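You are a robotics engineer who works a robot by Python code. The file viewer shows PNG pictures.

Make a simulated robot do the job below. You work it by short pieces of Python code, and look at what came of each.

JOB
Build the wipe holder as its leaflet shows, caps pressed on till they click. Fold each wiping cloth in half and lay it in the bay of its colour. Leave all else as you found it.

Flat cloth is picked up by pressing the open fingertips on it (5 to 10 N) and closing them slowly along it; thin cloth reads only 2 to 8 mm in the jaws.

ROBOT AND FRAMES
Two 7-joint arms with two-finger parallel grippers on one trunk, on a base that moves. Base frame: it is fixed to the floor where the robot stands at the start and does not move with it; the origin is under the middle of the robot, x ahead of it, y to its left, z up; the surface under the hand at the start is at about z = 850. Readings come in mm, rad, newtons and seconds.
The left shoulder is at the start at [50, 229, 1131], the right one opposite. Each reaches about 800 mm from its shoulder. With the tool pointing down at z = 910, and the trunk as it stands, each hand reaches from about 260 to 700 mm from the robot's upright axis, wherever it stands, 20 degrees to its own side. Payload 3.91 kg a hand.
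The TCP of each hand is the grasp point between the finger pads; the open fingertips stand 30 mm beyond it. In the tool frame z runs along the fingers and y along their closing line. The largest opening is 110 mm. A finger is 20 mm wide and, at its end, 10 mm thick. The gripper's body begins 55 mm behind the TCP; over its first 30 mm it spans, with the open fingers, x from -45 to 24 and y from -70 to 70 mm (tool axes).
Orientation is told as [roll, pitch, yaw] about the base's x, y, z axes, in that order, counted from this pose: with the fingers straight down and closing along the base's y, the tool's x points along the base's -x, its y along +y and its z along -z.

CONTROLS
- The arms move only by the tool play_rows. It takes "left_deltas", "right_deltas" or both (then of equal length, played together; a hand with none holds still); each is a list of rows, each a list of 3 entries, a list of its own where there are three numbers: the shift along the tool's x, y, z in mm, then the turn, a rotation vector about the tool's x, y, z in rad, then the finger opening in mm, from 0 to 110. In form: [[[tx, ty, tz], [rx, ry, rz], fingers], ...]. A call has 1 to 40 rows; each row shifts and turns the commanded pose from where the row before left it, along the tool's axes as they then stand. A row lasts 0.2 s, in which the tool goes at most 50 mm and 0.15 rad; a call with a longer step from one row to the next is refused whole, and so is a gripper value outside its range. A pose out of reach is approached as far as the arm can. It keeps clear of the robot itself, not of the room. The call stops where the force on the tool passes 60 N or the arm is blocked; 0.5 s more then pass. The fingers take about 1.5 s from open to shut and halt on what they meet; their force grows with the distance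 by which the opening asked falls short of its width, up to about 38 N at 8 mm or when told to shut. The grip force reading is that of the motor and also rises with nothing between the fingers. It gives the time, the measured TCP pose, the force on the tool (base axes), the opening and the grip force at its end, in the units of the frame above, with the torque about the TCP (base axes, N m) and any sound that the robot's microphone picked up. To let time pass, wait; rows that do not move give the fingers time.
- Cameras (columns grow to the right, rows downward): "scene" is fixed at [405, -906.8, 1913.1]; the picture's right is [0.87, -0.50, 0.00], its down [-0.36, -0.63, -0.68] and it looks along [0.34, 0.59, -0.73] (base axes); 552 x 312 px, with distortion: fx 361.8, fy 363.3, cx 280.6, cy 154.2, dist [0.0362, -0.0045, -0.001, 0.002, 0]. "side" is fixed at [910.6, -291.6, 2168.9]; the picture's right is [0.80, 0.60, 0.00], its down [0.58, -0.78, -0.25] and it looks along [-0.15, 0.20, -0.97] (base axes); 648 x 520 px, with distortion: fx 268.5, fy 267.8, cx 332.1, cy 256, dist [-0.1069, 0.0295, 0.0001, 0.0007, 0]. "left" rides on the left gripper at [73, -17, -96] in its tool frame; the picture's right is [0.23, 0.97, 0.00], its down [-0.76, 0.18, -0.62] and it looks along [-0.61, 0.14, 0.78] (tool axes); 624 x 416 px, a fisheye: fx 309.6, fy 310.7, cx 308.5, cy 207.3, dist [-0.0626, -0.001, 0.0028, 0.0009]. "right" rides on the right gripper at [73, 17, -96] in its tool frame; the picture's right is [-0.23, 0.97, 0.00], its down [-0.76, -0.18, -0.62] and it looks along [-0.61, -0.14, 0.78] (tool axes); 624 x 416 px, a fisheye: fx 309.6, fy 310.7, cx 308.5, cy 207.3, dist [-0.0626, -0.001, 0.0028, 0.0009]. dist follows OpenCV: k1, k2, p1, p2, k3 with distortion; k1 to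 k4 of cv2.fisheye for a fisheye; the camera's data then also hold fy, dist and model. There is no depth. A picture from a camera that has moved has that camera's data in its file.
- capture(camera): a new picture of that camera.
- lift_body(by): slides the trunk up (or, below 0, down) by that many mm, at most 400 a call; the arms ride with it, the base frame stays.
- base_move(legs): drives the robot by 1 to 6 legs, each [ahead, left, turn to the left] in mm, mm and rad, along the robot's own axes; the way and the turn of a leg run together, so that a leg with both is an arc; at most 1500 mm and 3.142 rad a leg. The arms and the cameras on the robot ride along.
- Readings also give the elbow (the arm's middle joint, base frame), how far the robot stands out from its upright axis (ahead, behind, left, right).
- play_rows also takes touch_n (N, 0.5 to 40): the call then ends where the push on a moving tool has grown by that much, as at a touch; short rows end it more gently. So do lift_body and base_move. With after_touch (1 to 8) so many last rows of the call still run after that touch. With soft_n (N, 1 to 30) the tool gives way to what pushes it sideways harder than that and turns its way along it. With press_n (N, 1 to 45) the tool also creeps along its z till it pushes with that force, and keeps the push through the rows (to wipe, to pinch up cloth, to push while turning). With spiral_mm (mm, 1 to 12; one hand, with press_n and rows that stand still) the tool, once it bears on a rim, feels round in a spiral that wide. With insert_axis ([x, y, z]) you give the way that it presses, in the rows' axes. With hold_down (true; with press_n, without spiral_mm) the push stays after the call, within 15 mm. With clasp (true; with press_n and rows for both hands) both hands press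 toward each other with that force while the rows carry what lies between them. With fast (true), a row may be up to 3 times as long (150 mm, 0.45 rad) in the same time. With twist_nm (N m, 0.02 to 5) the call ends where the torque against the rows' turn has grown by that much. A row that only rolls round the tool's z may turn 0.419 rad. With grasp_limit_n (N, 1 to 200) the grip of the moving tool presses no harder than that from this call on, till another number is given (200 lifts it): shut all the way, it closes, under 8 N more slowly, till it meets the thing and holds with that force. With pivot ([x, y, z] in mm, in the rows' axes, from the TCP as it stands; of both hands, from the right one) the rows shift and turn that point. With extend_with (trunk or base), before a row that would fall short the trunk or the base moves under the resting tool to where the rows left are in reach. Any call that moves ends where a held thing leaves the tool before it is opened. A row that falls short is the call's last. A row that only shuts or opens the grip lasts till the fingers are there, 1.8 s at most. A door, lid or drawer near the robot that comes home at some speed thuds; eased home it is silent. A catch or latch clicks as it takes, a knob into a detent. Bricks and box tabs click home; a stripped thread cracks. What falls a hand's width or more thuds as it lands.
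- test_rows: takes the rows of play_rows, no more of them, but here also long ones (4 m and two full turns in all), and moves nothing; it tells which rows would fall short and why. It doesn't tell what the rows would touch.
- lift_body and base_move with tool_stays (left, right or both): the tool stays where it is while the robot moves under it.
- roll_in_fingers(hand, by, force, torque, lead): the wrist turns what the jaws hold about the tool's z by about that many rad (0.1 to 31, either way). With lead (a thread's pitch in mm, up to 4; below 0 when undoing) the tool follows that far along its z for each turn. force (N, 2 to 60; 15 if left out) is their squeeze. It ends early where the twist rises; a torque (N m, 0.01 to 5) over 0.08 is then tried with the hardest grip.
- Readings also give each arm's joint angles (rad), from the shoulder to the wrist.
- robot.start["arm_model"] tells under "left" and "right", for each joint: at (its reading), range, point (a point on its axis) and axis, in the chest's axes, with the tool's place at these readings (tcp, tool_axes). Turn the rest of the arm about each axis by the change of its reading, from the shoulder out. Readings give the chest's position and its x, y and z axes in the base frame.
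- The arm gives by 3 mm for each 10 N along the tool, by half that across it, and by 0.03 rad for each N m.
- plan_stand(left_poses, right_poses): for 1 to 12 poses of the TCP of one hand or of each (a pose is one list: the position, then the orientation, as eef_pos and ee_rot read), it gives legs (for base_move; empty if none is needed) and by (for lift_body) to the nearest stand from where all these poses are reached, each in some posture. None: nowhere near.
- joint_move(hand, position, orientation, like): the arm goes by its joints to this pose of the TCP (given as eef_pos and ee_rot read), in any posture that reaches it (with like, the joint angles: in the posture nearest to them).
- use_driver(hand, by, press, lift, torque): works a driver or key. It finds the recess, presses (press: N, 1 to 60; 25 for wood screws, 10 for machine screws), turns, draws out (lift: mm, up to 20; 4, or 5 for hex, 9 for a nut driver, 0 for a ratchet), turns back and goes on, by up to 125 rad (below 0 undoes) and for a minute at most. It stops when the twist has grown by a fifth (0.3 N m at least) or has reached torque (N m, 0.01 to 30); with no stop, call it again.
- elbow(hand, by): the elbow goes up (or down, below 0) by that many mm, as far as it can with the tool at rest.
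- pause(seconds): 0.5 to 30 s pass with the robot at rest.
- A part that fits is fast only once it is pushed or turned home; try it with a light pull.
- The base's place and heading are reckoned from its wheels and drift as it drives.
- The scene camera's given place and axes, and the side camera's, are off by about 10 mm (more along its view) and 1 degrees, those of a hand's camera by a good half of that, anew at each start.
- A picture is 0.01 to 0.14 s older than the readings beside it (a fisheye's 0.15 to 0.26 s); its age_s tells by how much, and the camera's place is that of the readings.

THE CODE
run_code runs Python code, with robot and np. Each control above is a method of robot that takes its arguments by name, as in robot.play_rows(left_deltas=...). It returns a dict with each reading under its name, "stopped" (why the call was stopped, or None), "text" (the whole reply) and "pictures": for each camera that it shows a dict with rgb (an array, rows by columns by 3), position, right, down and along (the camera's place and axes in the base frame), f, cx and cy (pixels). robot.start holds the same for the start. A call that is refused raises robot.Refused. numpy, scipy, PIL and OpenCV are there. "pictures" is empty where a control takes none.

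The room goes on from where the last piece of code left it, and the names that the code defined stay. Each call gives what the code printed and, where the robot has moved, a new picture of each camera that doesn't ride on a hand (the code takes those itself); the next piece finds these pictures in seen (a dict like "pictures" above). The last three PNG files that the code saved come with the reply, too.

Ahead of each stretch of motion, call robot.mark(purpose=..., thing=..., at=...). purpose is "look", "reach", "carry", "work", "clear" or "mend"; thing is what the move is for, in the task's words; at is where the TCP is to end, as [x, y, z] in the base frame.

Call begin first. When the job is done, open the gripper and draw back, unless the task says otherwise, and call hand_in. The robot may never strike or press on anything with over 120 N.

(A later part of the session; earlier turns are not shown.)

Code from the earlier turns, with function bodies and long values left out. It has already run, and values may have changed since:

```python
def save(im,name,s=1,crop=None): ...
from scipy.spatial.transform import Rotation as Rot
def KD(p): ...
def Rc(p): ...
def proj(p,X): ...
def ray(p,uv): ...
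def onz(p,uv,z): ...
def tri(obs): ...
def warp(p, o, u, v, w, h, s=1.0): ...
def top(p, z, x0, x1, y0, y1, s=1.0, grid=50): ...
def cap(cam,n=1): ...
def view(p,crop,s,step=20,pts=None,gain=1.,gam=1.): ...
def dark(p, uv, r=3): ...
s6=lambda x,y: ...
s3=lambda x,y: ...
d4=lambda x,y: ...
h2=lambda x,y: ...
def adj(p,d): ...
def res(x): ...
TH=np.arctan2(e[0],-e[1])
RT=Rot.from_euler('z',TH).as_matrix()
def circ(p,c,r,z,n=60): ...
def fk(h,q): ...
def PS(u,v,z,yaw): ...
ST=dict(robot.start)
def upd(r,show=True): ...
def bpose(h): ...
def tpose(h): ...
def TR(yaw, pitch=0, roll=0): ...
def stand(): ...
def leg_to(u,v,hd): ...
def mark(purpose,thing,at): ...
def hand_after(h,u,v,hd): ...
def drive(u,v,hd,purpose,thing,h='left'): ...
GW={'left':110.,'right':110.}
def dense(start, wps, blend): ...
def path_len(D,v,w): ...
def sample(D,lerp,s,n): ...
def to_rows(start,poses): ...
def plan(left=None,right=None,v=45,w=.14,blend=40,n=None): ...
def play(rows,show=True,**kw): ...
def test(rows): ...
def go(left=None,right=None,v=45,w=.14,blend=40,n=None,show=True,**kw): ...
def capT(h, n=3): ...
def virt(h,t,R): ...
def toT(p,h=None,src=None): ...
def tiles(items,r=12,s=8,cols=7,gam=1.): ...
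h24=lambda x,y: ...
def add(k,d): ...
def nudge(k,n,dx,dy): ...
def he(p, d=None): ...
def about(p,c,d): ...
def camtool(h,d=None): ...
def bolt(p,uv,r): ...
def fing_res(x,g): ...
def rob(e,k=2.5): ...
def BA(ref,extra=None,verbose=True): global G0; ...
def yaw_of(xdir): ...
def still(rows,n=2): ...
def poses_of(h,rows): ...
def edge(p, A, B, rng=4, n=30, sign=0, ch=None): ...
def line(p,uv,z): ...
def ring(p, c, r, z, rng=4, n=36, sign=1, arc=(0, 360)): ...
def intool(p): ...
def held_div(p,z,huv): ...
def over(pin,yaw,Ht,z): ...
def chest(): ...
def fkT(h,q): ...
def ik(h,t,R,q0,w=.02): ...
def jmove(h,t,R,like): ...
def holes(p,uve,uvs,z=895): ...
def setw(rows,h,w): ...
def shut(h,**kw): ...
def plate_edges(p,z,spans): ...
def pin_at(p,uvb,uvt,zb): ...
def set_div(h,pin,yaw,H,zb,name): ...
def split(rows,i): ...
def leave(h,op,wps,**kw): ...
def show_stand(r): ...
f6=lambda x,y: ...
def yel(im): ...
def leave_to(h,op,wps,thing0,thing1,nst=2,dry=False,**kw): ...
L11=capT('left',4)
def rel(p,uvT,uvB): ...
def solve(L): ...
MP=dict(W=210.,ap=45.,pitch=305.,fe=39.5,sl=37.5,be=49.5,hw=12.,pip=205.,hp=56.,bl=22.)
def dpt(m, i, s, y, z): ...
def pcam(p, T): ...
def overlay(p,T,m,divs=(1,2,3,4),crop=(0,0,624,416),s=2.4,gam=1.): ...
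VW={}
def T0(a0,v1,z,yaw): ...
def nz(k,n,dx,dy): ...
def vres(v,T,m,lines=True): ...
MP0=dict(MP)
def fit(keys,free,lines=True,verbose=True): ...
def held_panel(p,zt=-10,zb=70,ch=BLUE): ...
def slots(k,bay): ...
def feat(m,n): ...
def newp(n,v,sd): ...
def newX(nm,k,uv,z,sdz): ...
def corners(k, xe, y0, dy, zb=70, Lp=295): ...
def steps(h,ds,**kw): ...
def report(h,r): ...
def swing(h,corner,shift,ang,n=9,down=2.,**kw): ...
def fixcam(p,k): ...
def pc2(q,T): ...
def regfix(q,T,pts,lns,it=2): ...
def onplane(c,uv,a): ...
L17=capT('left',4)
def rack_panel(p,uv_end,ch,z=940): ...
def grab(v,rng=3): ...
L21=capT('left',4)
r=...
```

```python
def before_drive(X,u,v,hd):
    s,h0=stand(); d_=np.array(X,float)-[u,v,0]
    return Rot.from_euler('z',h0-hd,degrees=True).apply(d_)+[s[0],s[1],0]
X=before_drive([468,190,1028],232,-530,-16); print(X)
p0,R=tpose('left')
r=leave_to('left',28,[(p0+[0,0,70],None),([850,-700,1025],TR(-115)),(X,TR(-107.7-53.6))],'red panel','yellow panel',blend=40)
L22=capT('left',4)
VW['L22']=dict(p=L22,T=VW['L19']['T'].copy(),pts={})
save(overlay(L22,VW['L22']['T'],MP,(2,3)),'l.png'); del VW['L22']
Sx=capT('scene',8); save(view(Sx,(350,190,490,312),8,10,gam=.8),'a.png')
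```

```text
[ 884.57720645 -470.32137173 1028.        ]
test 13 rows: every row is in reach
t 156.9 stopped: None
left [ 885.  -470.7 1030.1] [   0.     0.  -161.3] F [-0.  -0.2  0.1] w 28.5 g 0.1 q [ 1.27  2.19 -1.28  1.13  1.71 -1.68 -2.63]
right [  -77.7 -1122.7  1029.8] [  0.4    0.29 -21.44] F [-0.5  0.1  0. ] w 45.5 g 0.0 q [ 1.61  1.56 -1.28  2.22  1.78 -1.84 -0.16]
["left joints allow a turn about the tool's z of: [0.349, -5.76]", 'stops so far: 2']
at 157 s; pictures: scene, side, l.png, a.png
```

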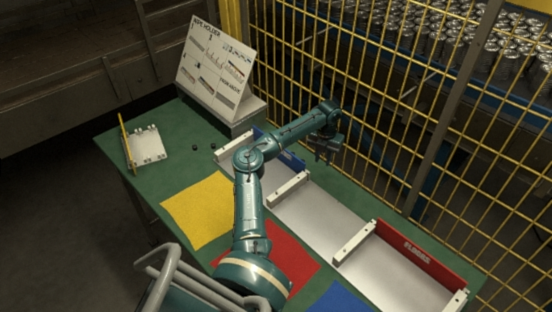

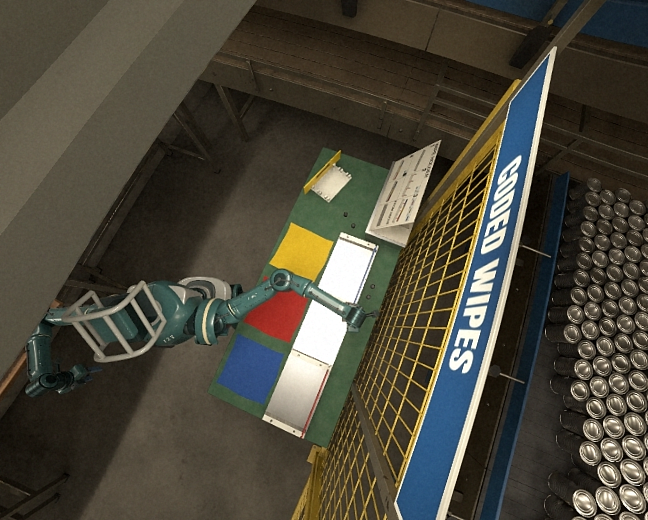

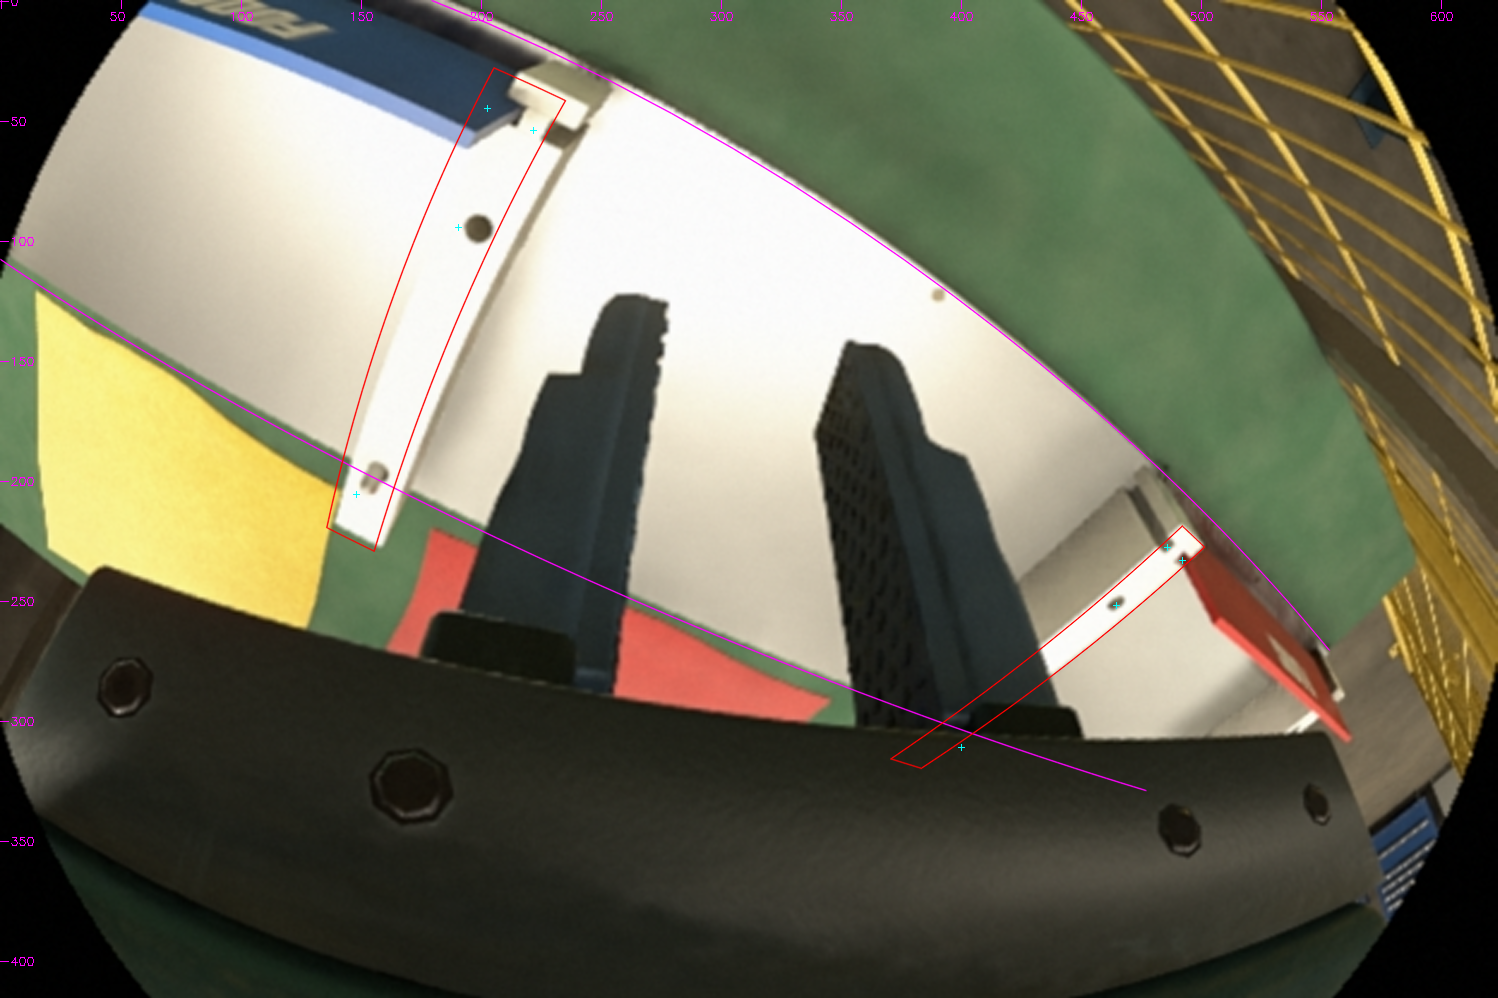

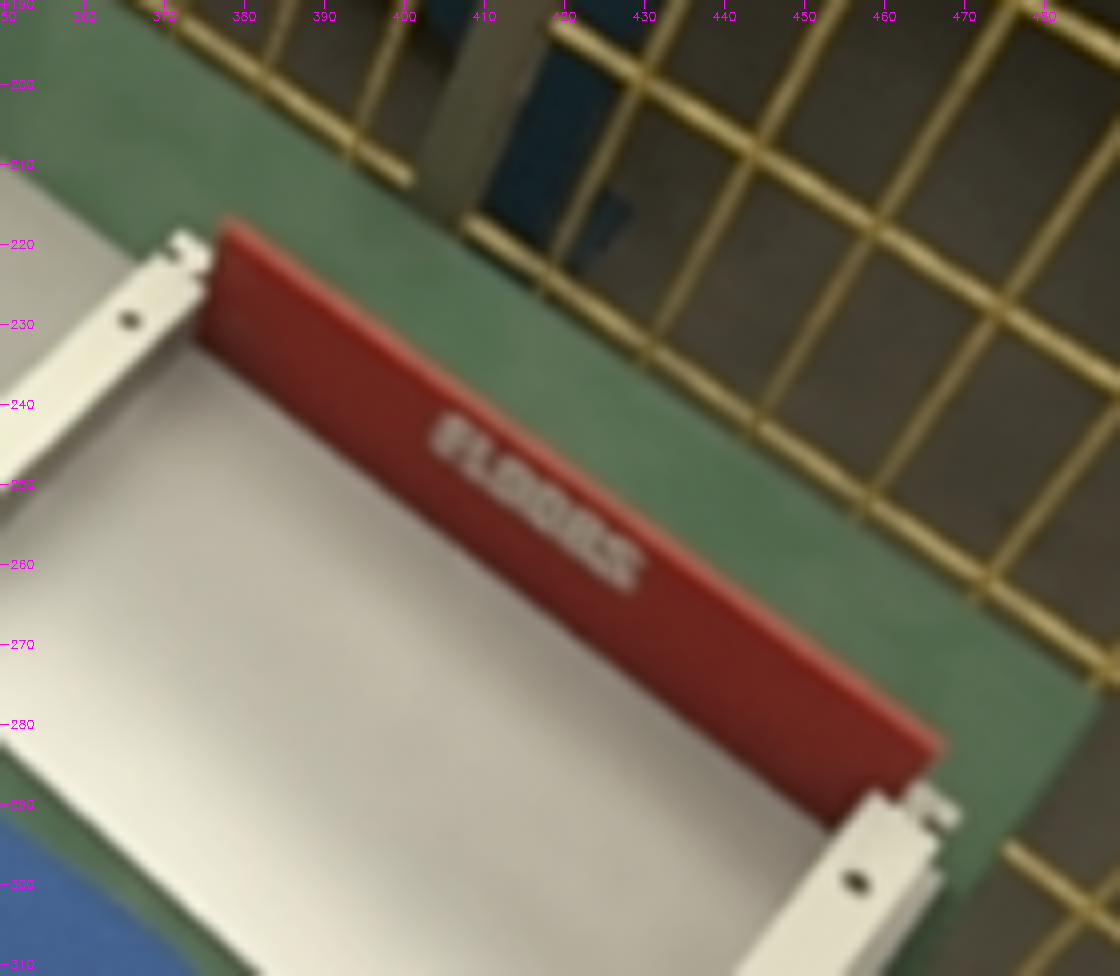

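```python
VW['L22']=dict(p=L22,T=VW['L19']['T'].copy(),pts={'hs:2':dark(L22,h24(478,228),7),'he:2':h24(375,474),'T:2':h24(368,487),'sR:2':h24(561,135),'pip:2':h24(938,295),'hs:3':dark(L22,h24(1115,603),4)},
  ln=['back:-345:-590','front:-60:-270','front:-345:-385','front:-480:-570','F:2','R:2:-30:135','L:2:-35:-10','L:3:70:140','R:3:70:135','E:3'],ed={})
save(tiles([(n,L22,uv) for n,uv in VW['L22']['pts'].items()],12,10,6,1.3),'a.png')
fit(['L22'],[],False,False)
for n in('da2','db2','ps2','da3','db3','ps3'): MP0[n]=MP[n]
for rng in(4,2):
    grab(VW['L22'],rng); fit(['L22'],['da2','db2','ps2','da3','db3','ps3'],True,rng==2)
print(dpt(MP,2,110+MP['sl'],-4,45),dpt(MP,3,110+MP['sl'],4,45))
save(overlay(L22,VW['L22']['T'],MP,(2,3)),'l.png')
```

```text
cost 51.1 {'da2': (-0.45, 0.238), 'db2': (-0.58, 0.268), 'ps2': (-0.005, 0.002), 'da3': (-0.29, 0.297), 'db3': (0.05, 0.597), 'ps3': (-0.011, 0.007)}
L22 [693.2 -92.1 852.6] [-0.25  0.29 -1.22] {'hs:2': [0.4, -0.0], 'he:2': [1.2, -1.1], 'T:2': [-0.4, 0.6], 'sR:2': [-1.0, 0.1], 'pip:2': [0.3, -0.1], 'hs:3': [0.4, -0.4], 'back:-345:-590': (0.0, 0.16), 'front:-60:-270': (0.02, 0.06), 'front:-345:-385': (-0.03, 0.78), 'front:-480:-570': (-0.1, 0.08), 'F:2': (0.21, 0.04), 'R:2:-30:135': (-0.15, 0.36), 'L:2:-35:-10': (0.2, 0.24), 'L:3:70:140': (-0.26, 0.14), 'R:3:70:135': (0.36, 0.15), 'E:3': (0.17, 0.1)}
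[ 191.96780343 -313.49931834   45.        ] [ 192.1875488 -613.8679017   45.       ]
at 157 s; pictures: a.png, l.png
```

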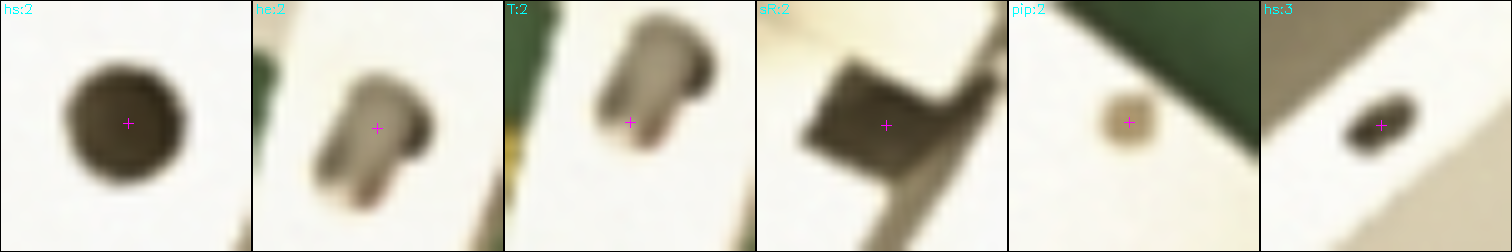

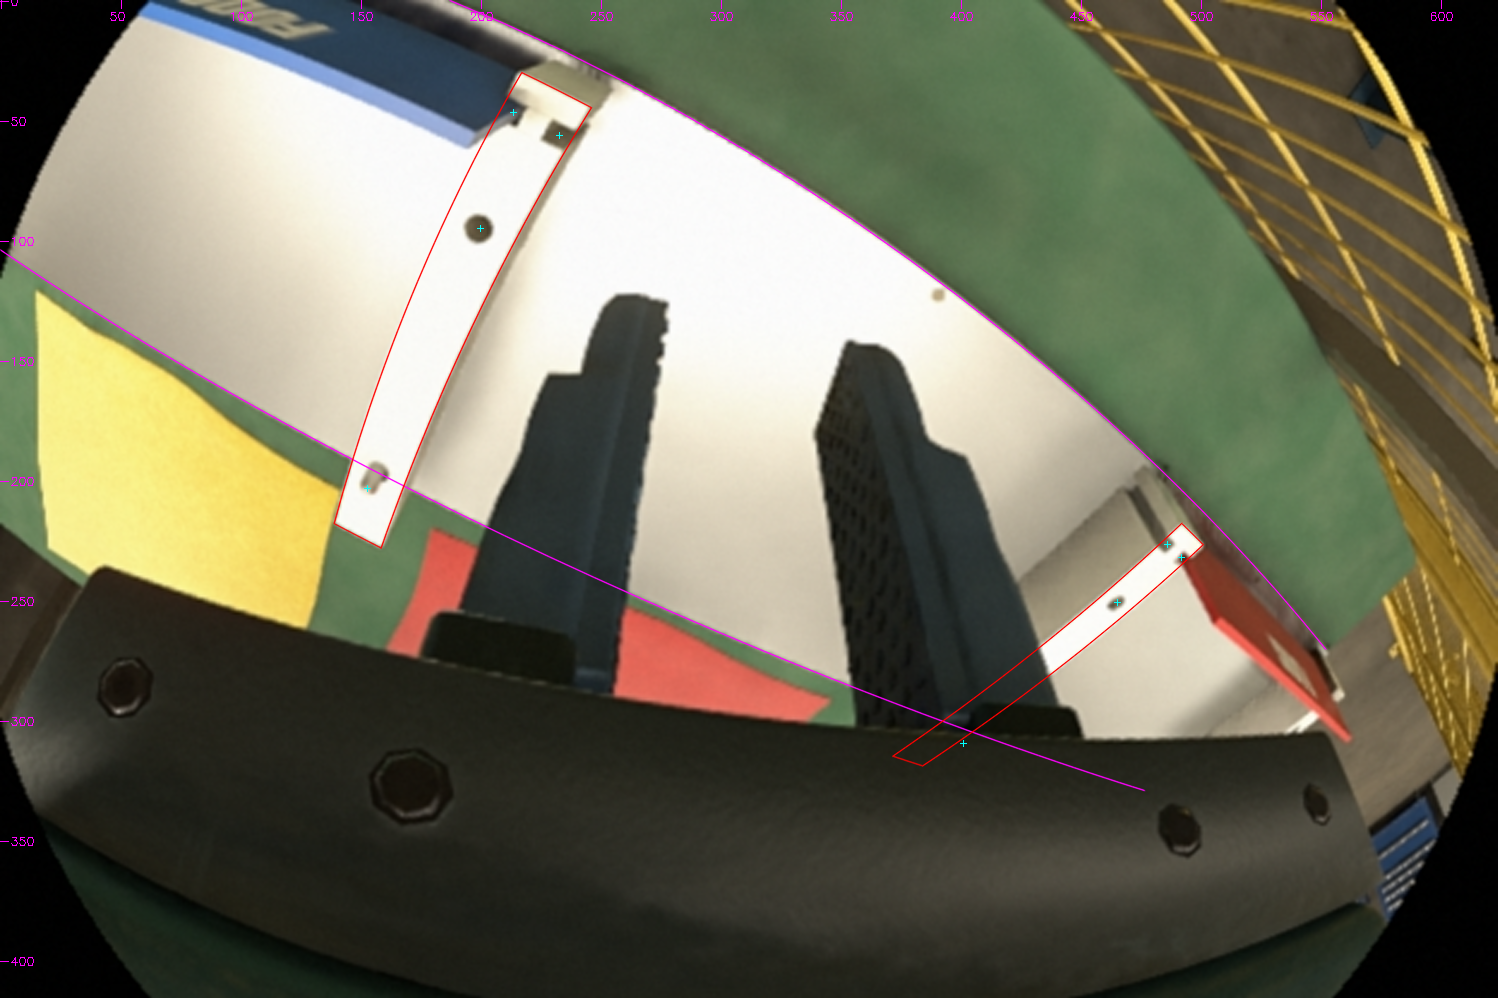

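```python
def legs_to(pts):
    x,y,t=ST['robot x, y, heading']; legs=[]
    for u,v,hd in pts:
        g=RT@[u,v,0]; w=TH+np.radians(hd)-t
        d_=Rot.from_euler('z',-(t+w/2)).apply(g-[x,y,0])/np.sinc(w/2/np.pi); legs.append([float(d_[0]),float(d_[1]),float(w)]); x,y,t=g[0],g[1],t+w
    return legs
def drive2(pts,purpose,thing,h='left',**kw):
    mark(purpose,thing,hand_after(h,*pts[-1]))
    r=upd(robot.base_move(legs=legs_to(pts),**kw)); print(stand(),ST['robot x, y, heading']); return r
r=drive2([(178,-585,-28),(234,-530,-17)],'reach','yellow panel')
L23=capT('left',4); save(view(L23,(0,0,624,416),2.4,50),'l.png')
```

```text
t 160.4 stopped: None
left [ 474.7  188.3 1029.6] [  -0.29    0.11 -107.67] F [-0.  -0.1  0.3] w 28.5 g 0.0 q [ 1.27  2.2  -1.28  1.14  1.7  -1.68 -2.62]
right [ 424.8 -972.3 1030. ] [ 0.4   0.29 32.13] F [-0.2 -0.1  0.1] w 45.5 g 0.1 q [ 1.61  1.56 -1.28  2.22  1.78 -1.84 -0.16]
['stops so far: 2']
(array([ 235.6, -530.2, 1130.1]), -16.2) [357.1, -459.2, -0.038]
at 160 s; pictures: scene, side, l.png
```

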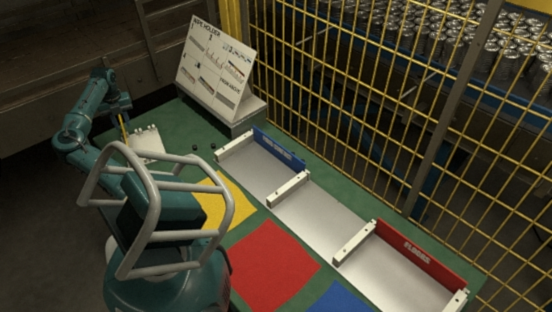

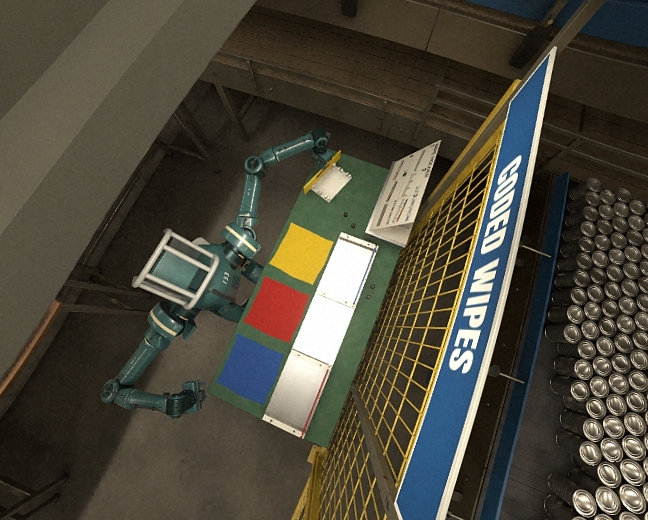

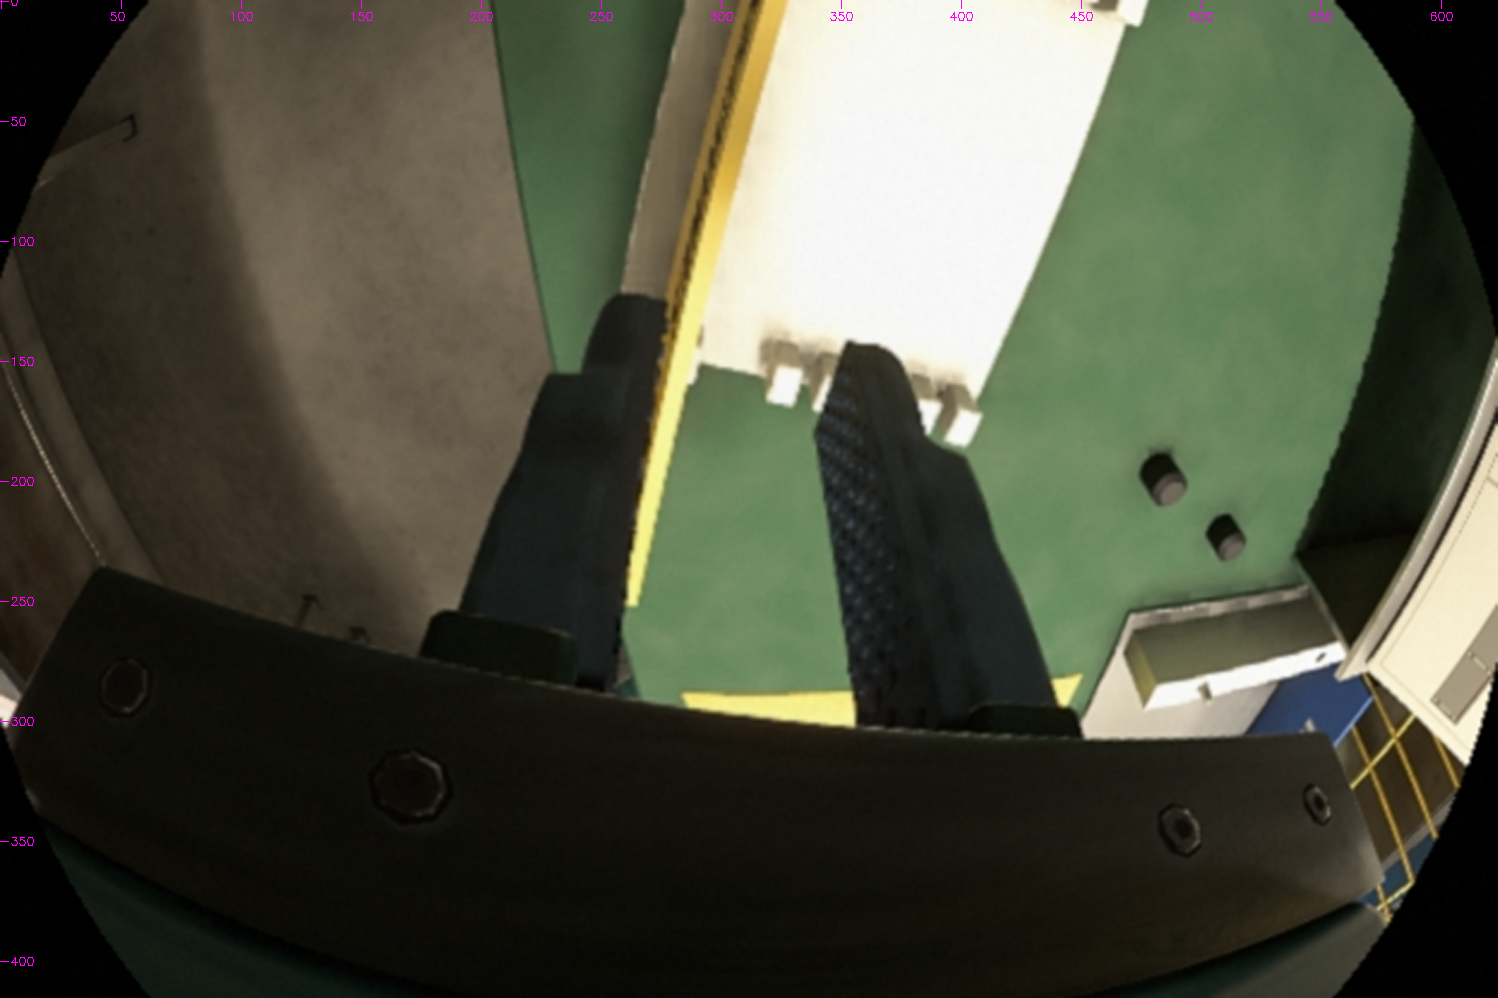

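```python
for p,uvs in((L23,[h24(1168,490),h24(1229,548),h24(1129,612)]),(L17,[h24(1092,501),h24(1168,559),h24(1063,626)]),(L11,[h24(1000,485),h24(1100,546)])):
    print(onz(he(p),uvs[:2],868).round(1).tolist(),onz(he(p),uvs[2:],855.5).round(1).tolist() if len(uvs)>2 else '')
print(onz(he(L23),[h24(682,693),h24(1082,674)],851.5).round(1))
YEL=[.5,.5,-1.]
end,d,nrm=rack_panel(L23,h24(631,606),YEL); print(end)
g=end+149.5*d-.3*nrm; g[2]=930
mark('reach','yellow panel',g)
R=TR(yaw_of(d))
rows=still(plan(left=[(g+[0,0,55],R),(g,R)],v=30,blend=10),1); test(rows)
r=play(rows,show=False)
r=shut('left')
t,Q=tpose('left'); print('end in tool',Q.T@(end-t))
```

```text
[[669.0, 45.9, 868.0], [728.4, 1.5, 868.0]] [[682.3, -54.3, 855.5]]
[[664.9, 45.6, 868.0], [724.5, 1.9, 868.0]] [[678.3, -55.5, 855.5]]
[[666.2, 42.9, 868.0], [726.2, 1.0, 868.0]] 
[[ 419.3  -97.2  851.5]
 [ 668.9 -114.3  851.5]]
end [428.9  71.  940. ] far edge [460.4 161.4] -107.96 0.12 34
[428.3672103   71.20794678 940.        ]
test 6 rows: every row is in reach
t 162.5 stopped: None
left [473.2 214.3 930.2] [  -0.52    0.   -108.07] F [-0.9  1.5  1. ] w 4.6 g 38.0 q [ 1.44  2.11 -1.62  1.01  1.7  -1.48 -2.72]
right [ 424.9 -972.1 1029.9] [ 0.4   0.29 32.13] F [-0.3 -0.2  0.1] w 45.5 g 0.0 q [ 1.61  1.56 -1.28  2.22  1.78 -1.84 -0.16]
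["left joints allow a turn about the tool's z of: [0.175, -5.76]", 'stops so far: 2']
end in tool [-149.96362312    1.71706423   -9.81585091]
at 163 s; pictures: scene, side
```

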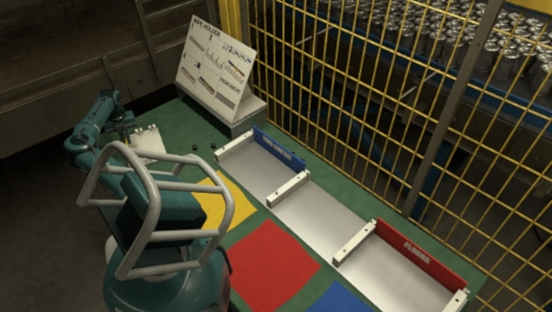

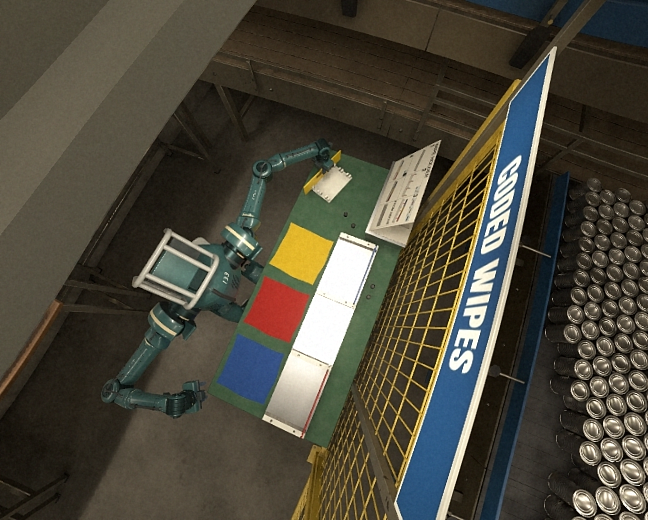

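```python
p0,R=tpose('left')
mark('carry','yellow panel',[874,-548,930])
rows=plan(left=[(p0+[0,0,80],None),([640,-60,1040],TR(-98)),([780,-400,1040],TR(-91,0,1.5)),([873,-545,1032],TR(-90.1,0,3))],blend=60,v=42)
test(rows)
r=play(still(rows))
L24=capT('left',6)
VW['L24']=dict(p=L24,T=T0(682,-84,854,-.1),pts={})
save(overlay(L24,VW['L24']['T'],MP,(3,)),'l.png')
```

```text
test 24 rows: every row is in reach
t 163.7 stopped: stopped in row 4 (left hand): the held thing left the tool; the commanded pose is now the measured one
left [ 508.8  156.1 1017. ] [  -0.11    0.   -105.67] F [-0.2  0.3  0.4] w 0.0 g 25.9 q [ 1.3   2.18 -1.3   1.28  1.71 -1.66 -2.44]
right [ 425.  -972.1 1029.9] [ 0.4   0.29 32.13] F [-0.6 -0.3  0.1] w 45.5 g 0.1 q [ 1.61  1.56 -1.28  2.22  1.78 -1.84 -0.16]
["left joints allow a turn about the tool's z of: [0.524, -5.585]", 'stops so far: 2', 'stopped in row 4 (left hand): the held thing left the tool; the commanded pose is now the measured one']
at 164 s; pictures: scene, side, l.png
```

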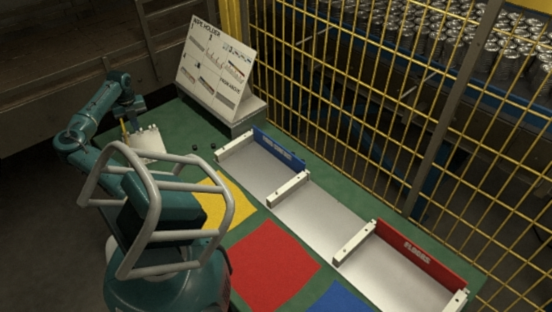

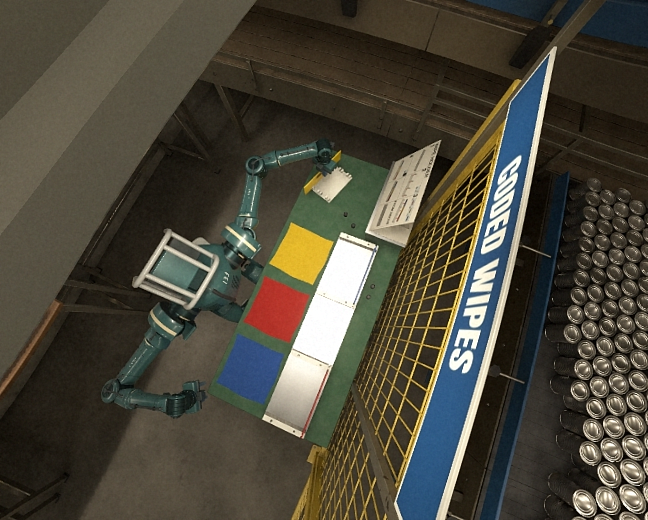

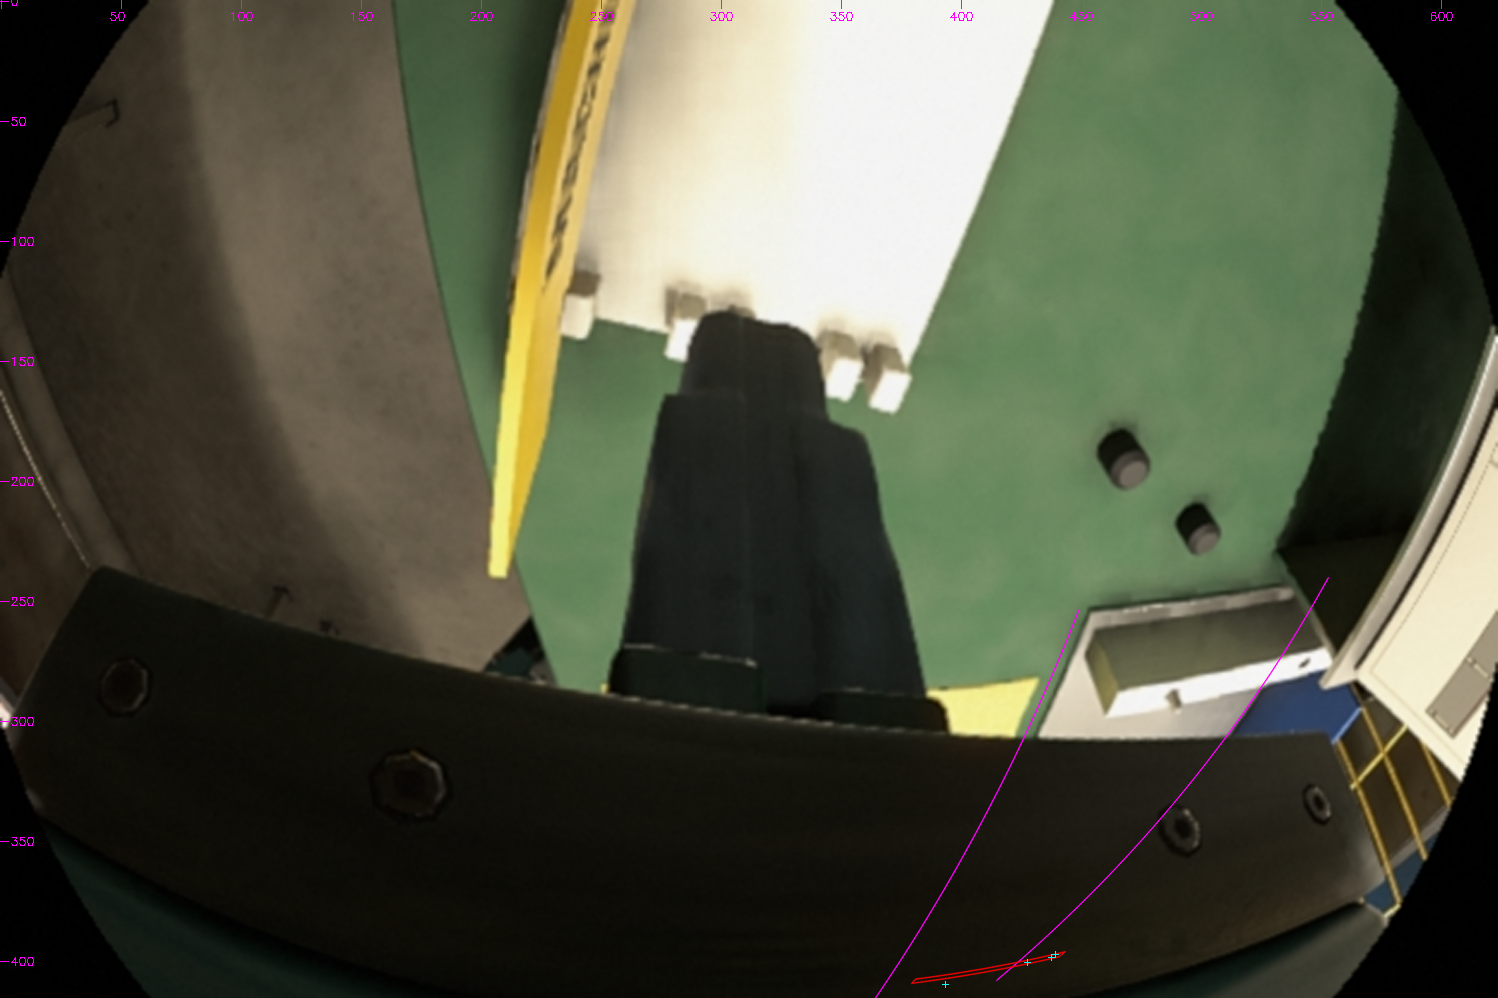

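```python
del VW['L24']
q=he(L24); print(onz(q,[h24(1130,469),h24(1203,540)],868).round(1))
end2,d,nrm=rack_panel(L24,h24(497,577),YEL); print(end2)
uv=edge(q,end2-2.5*nrm+5*d,end2-2.5*nrm+120*d,4,30,ch=YEL); c,dd,s,n=line(q,uv,940); print(c,yaw_of(dd),s,n,(np.r_[c,940]-end2)@nrm,(np.r_[c,940]-end)@nrm)
print(onz(q,[h24(546,430)],856).round(1))
Dx=capT('side',8); Sx=capT('scene',8)
save(view(Dx,(290,135,370,215),12,10,gam=.8),'a.png'); save(view(L24,(190,0,290,260),4,20),'b.png')
```

```text
[[673.6  41.7 868. ]
 [735.6  -4.1 868. ]]
end [430.   63.4 940. ] far edge [458.4 141.8] -107.68 0.77 34
[430.50397504  63.23340228 940.        ]
[446.75232476 125.33339739] -107.94046464009809 0.13365546364627323 29 -3.376353813090764 1.0810835099244949
[[428.9  62.  856. ]]
at 164 s; pictures: a.png, b.png
```

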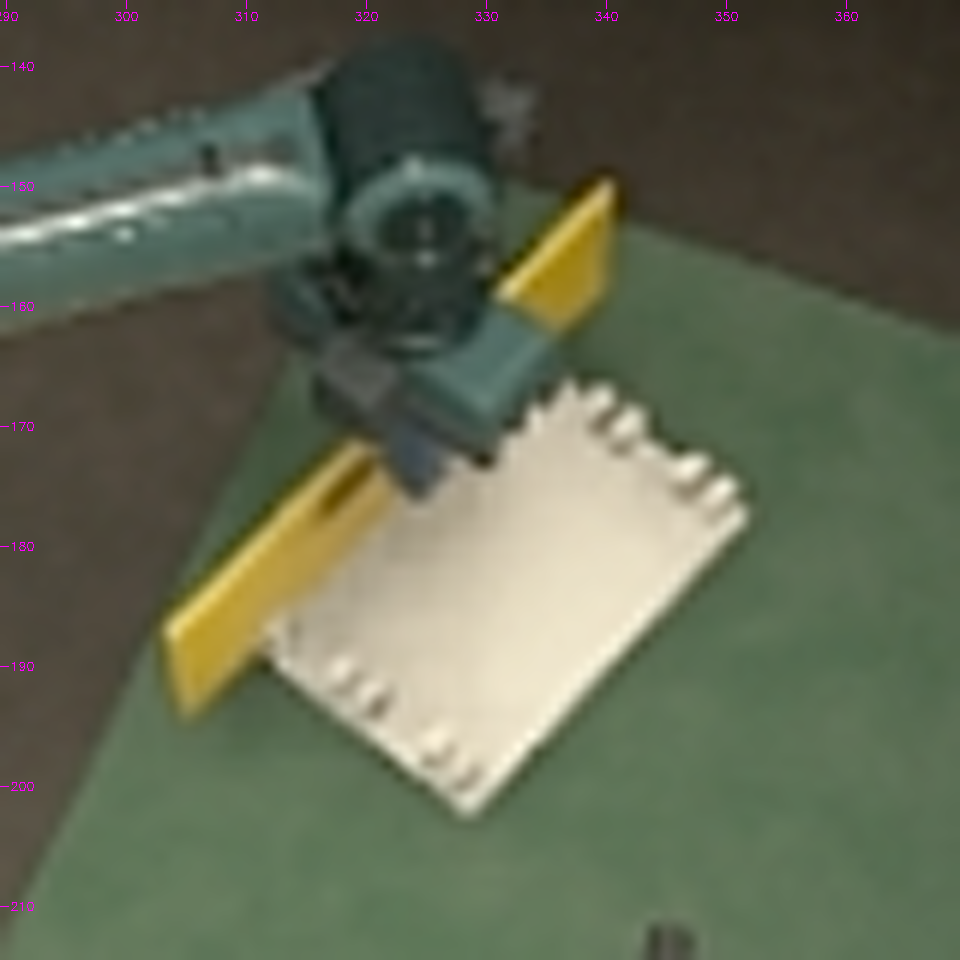

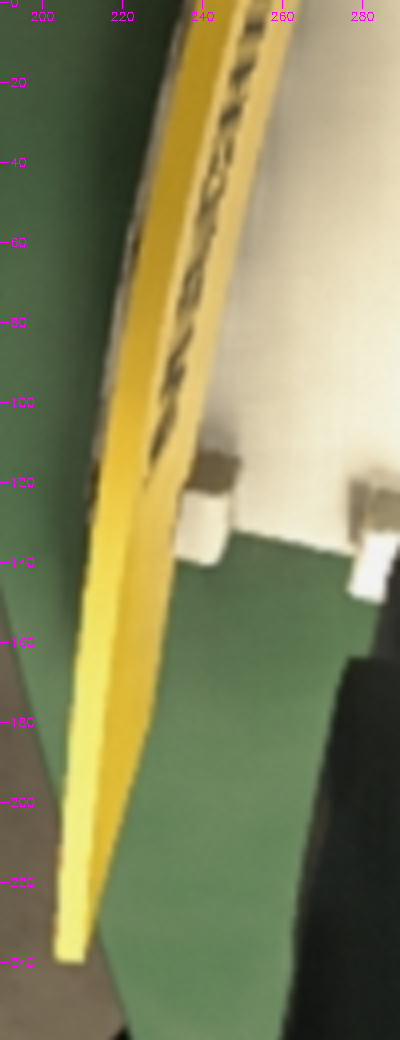

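```python
d=np.array([np.sin(np.radians(17.95)),np.cos(np.radians(17.95)),0]); nrm=np.array([d[1],-d[0],0])
g=end2+149.5*d-1*nrm; g[2]=1022
mark('mend','yellow panel',g); GW['left']=28
r=play(still(plan(left=[(g,TR(-107.95))],v=25)))
L25=capT('left',4); save(view(L25,(0,0,624,416),2.4,50),'l.png')
```

```text
t 164.9 stopped: None
left [ 475.8  205.  1022.1] [   0.29    0.11 -108.02] F [ 0.1 -0.2  0. ] w 28.1 g 0.0 q [ 1.29  2.15 -1.3   1.03  1.69 -1.67 -2.7 ]
right [ 425.1 -972.4 1029.8] [ 0.4   0.29 32.13] F [-0.4 -0.2  0.1] w 45.5 g 0.1 q [ 1.61  1.56 -1.28  2.22  1.78 -1.84 -0.16]
["left joints allow a turn about the tool's z of: [0.175, -5.76]", 'stops so far: 2']
at 165 s; pictures: scene, side, l.png
```

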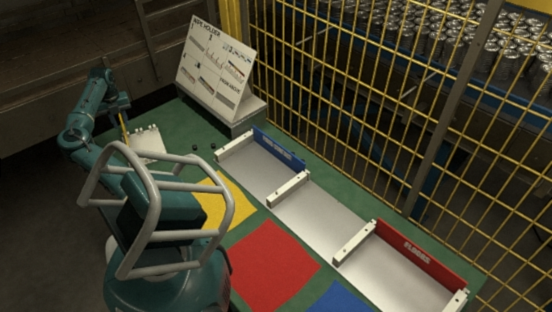

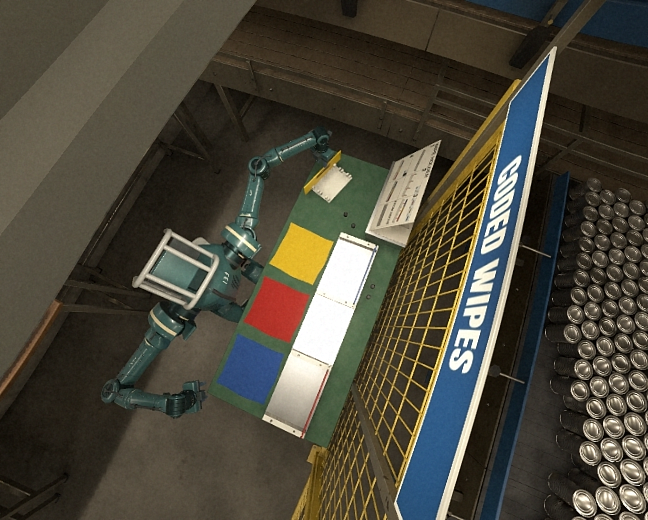

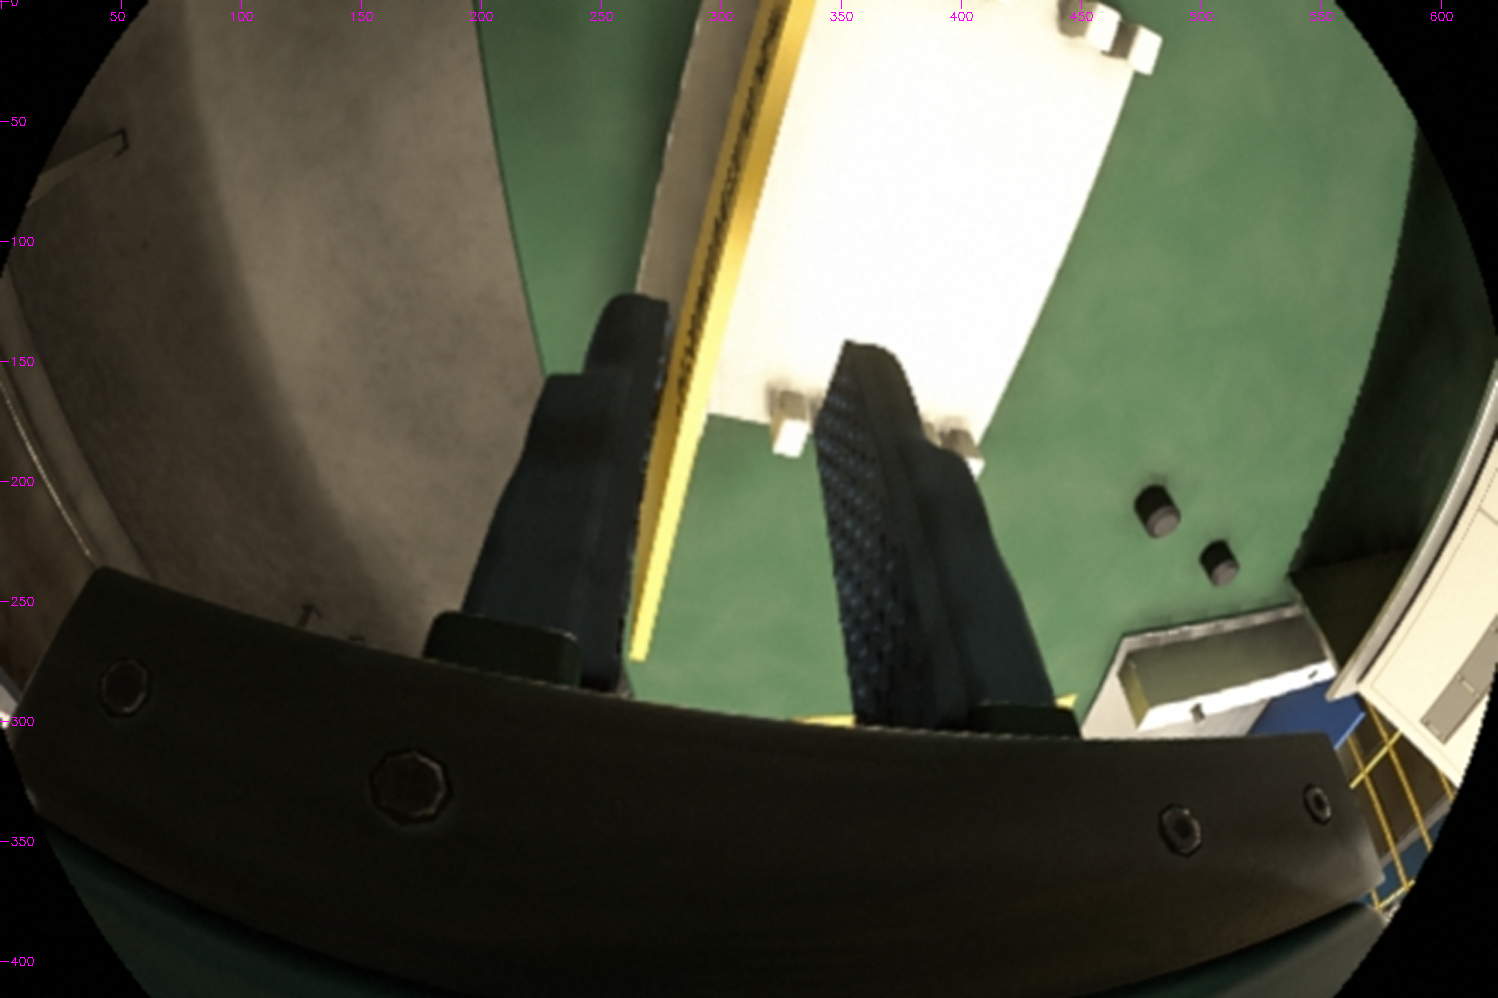

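```python
end,d,nrm=rack_panel(L25,h24(637,660),YEL); print(end)
g=end+149.5*d-.8*nrm; g[2]=926
mark('mend','yellow panel',g)
R=TR(yaw_of(d))
r=play(still(plan(left=[(g+[0,0,55],R),(g,R)],v=30,blend=10),1),show=False)
r=shut('left')
t,Q=tpose('left'); print('end in tool',Q.T@(end-t))
p0,R=tpose('left')
mark('carry','yellow panel',[874,-548,926])
rows=plan(left=[(p0+[0,0,90],None),([640,-60,1030],TR(-98)),([780,-400,1033],TR(-91,0,1.5)),([873,-545,1028],TR(-90.1,0,3))],blend=35,v=36)
test(rows)
r=play(still(rows))
L26=capT('left',6)
VW['L26']=dict(p=L26,T=T0(682,-84,854,-.1),pts={})
save(overlay(L26,VW['L26']['T'],MP,(3,)),'l.png')
```

```text
end [429.1  68.3 940. ] far edge [463.2 163.5] -108.0 0.07 32
[429.37836305  68.2628927  940.        ]
t 167.0 stopped: None
left [474.2 211.2 926.2] [  -0.4    -0.11 -108.02] F [-1.6 -0.  -0.2] w 4.6 g 38.8 q [ 1.46  2.12 -1.64  1.03  1.7  -1.47 -2.7 ]
right [ 425.  -972.2 1029.9] [ 0.4   0.29 32.13] F [-0.3 -0.4  0.1] w 45.5 g 0.0 q [ 1.61  1.56 -1.28  2.22  1.78 -1.84 -0.16]
["left joints allow a turn about the tool's z of: [0.175, -5.76]", 'stops so far: 2']
end in tool [-149.81370257    1.4413375   -13.51082009]
test 27 rows: every row is in reach
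t 173.2 stopped: None
left [ 873.7 -544.7 1029.8] [  0.29   2.81 -90.2 ] F [ 0.1 -0.3 -1.3] w 4.6 g 38.1 q [ 1.66  0.25 -1.4   0.78  1.45 -1.8  -0.77]
right [ 425.2 -972.3 1029.8] [ 0.4   0.29 32.13] F [-0.5 -0.2  0.3] w 45.5 g 0.0 q [ 1.61  1.57 -1.28  2.22  1.78 -1.83 -0.16]
["left joints allow a turn about the tool's z of: [2.094, -3.665]", 'stops so far: 2']
at 173 s; pictures: scene, side, l.png
```

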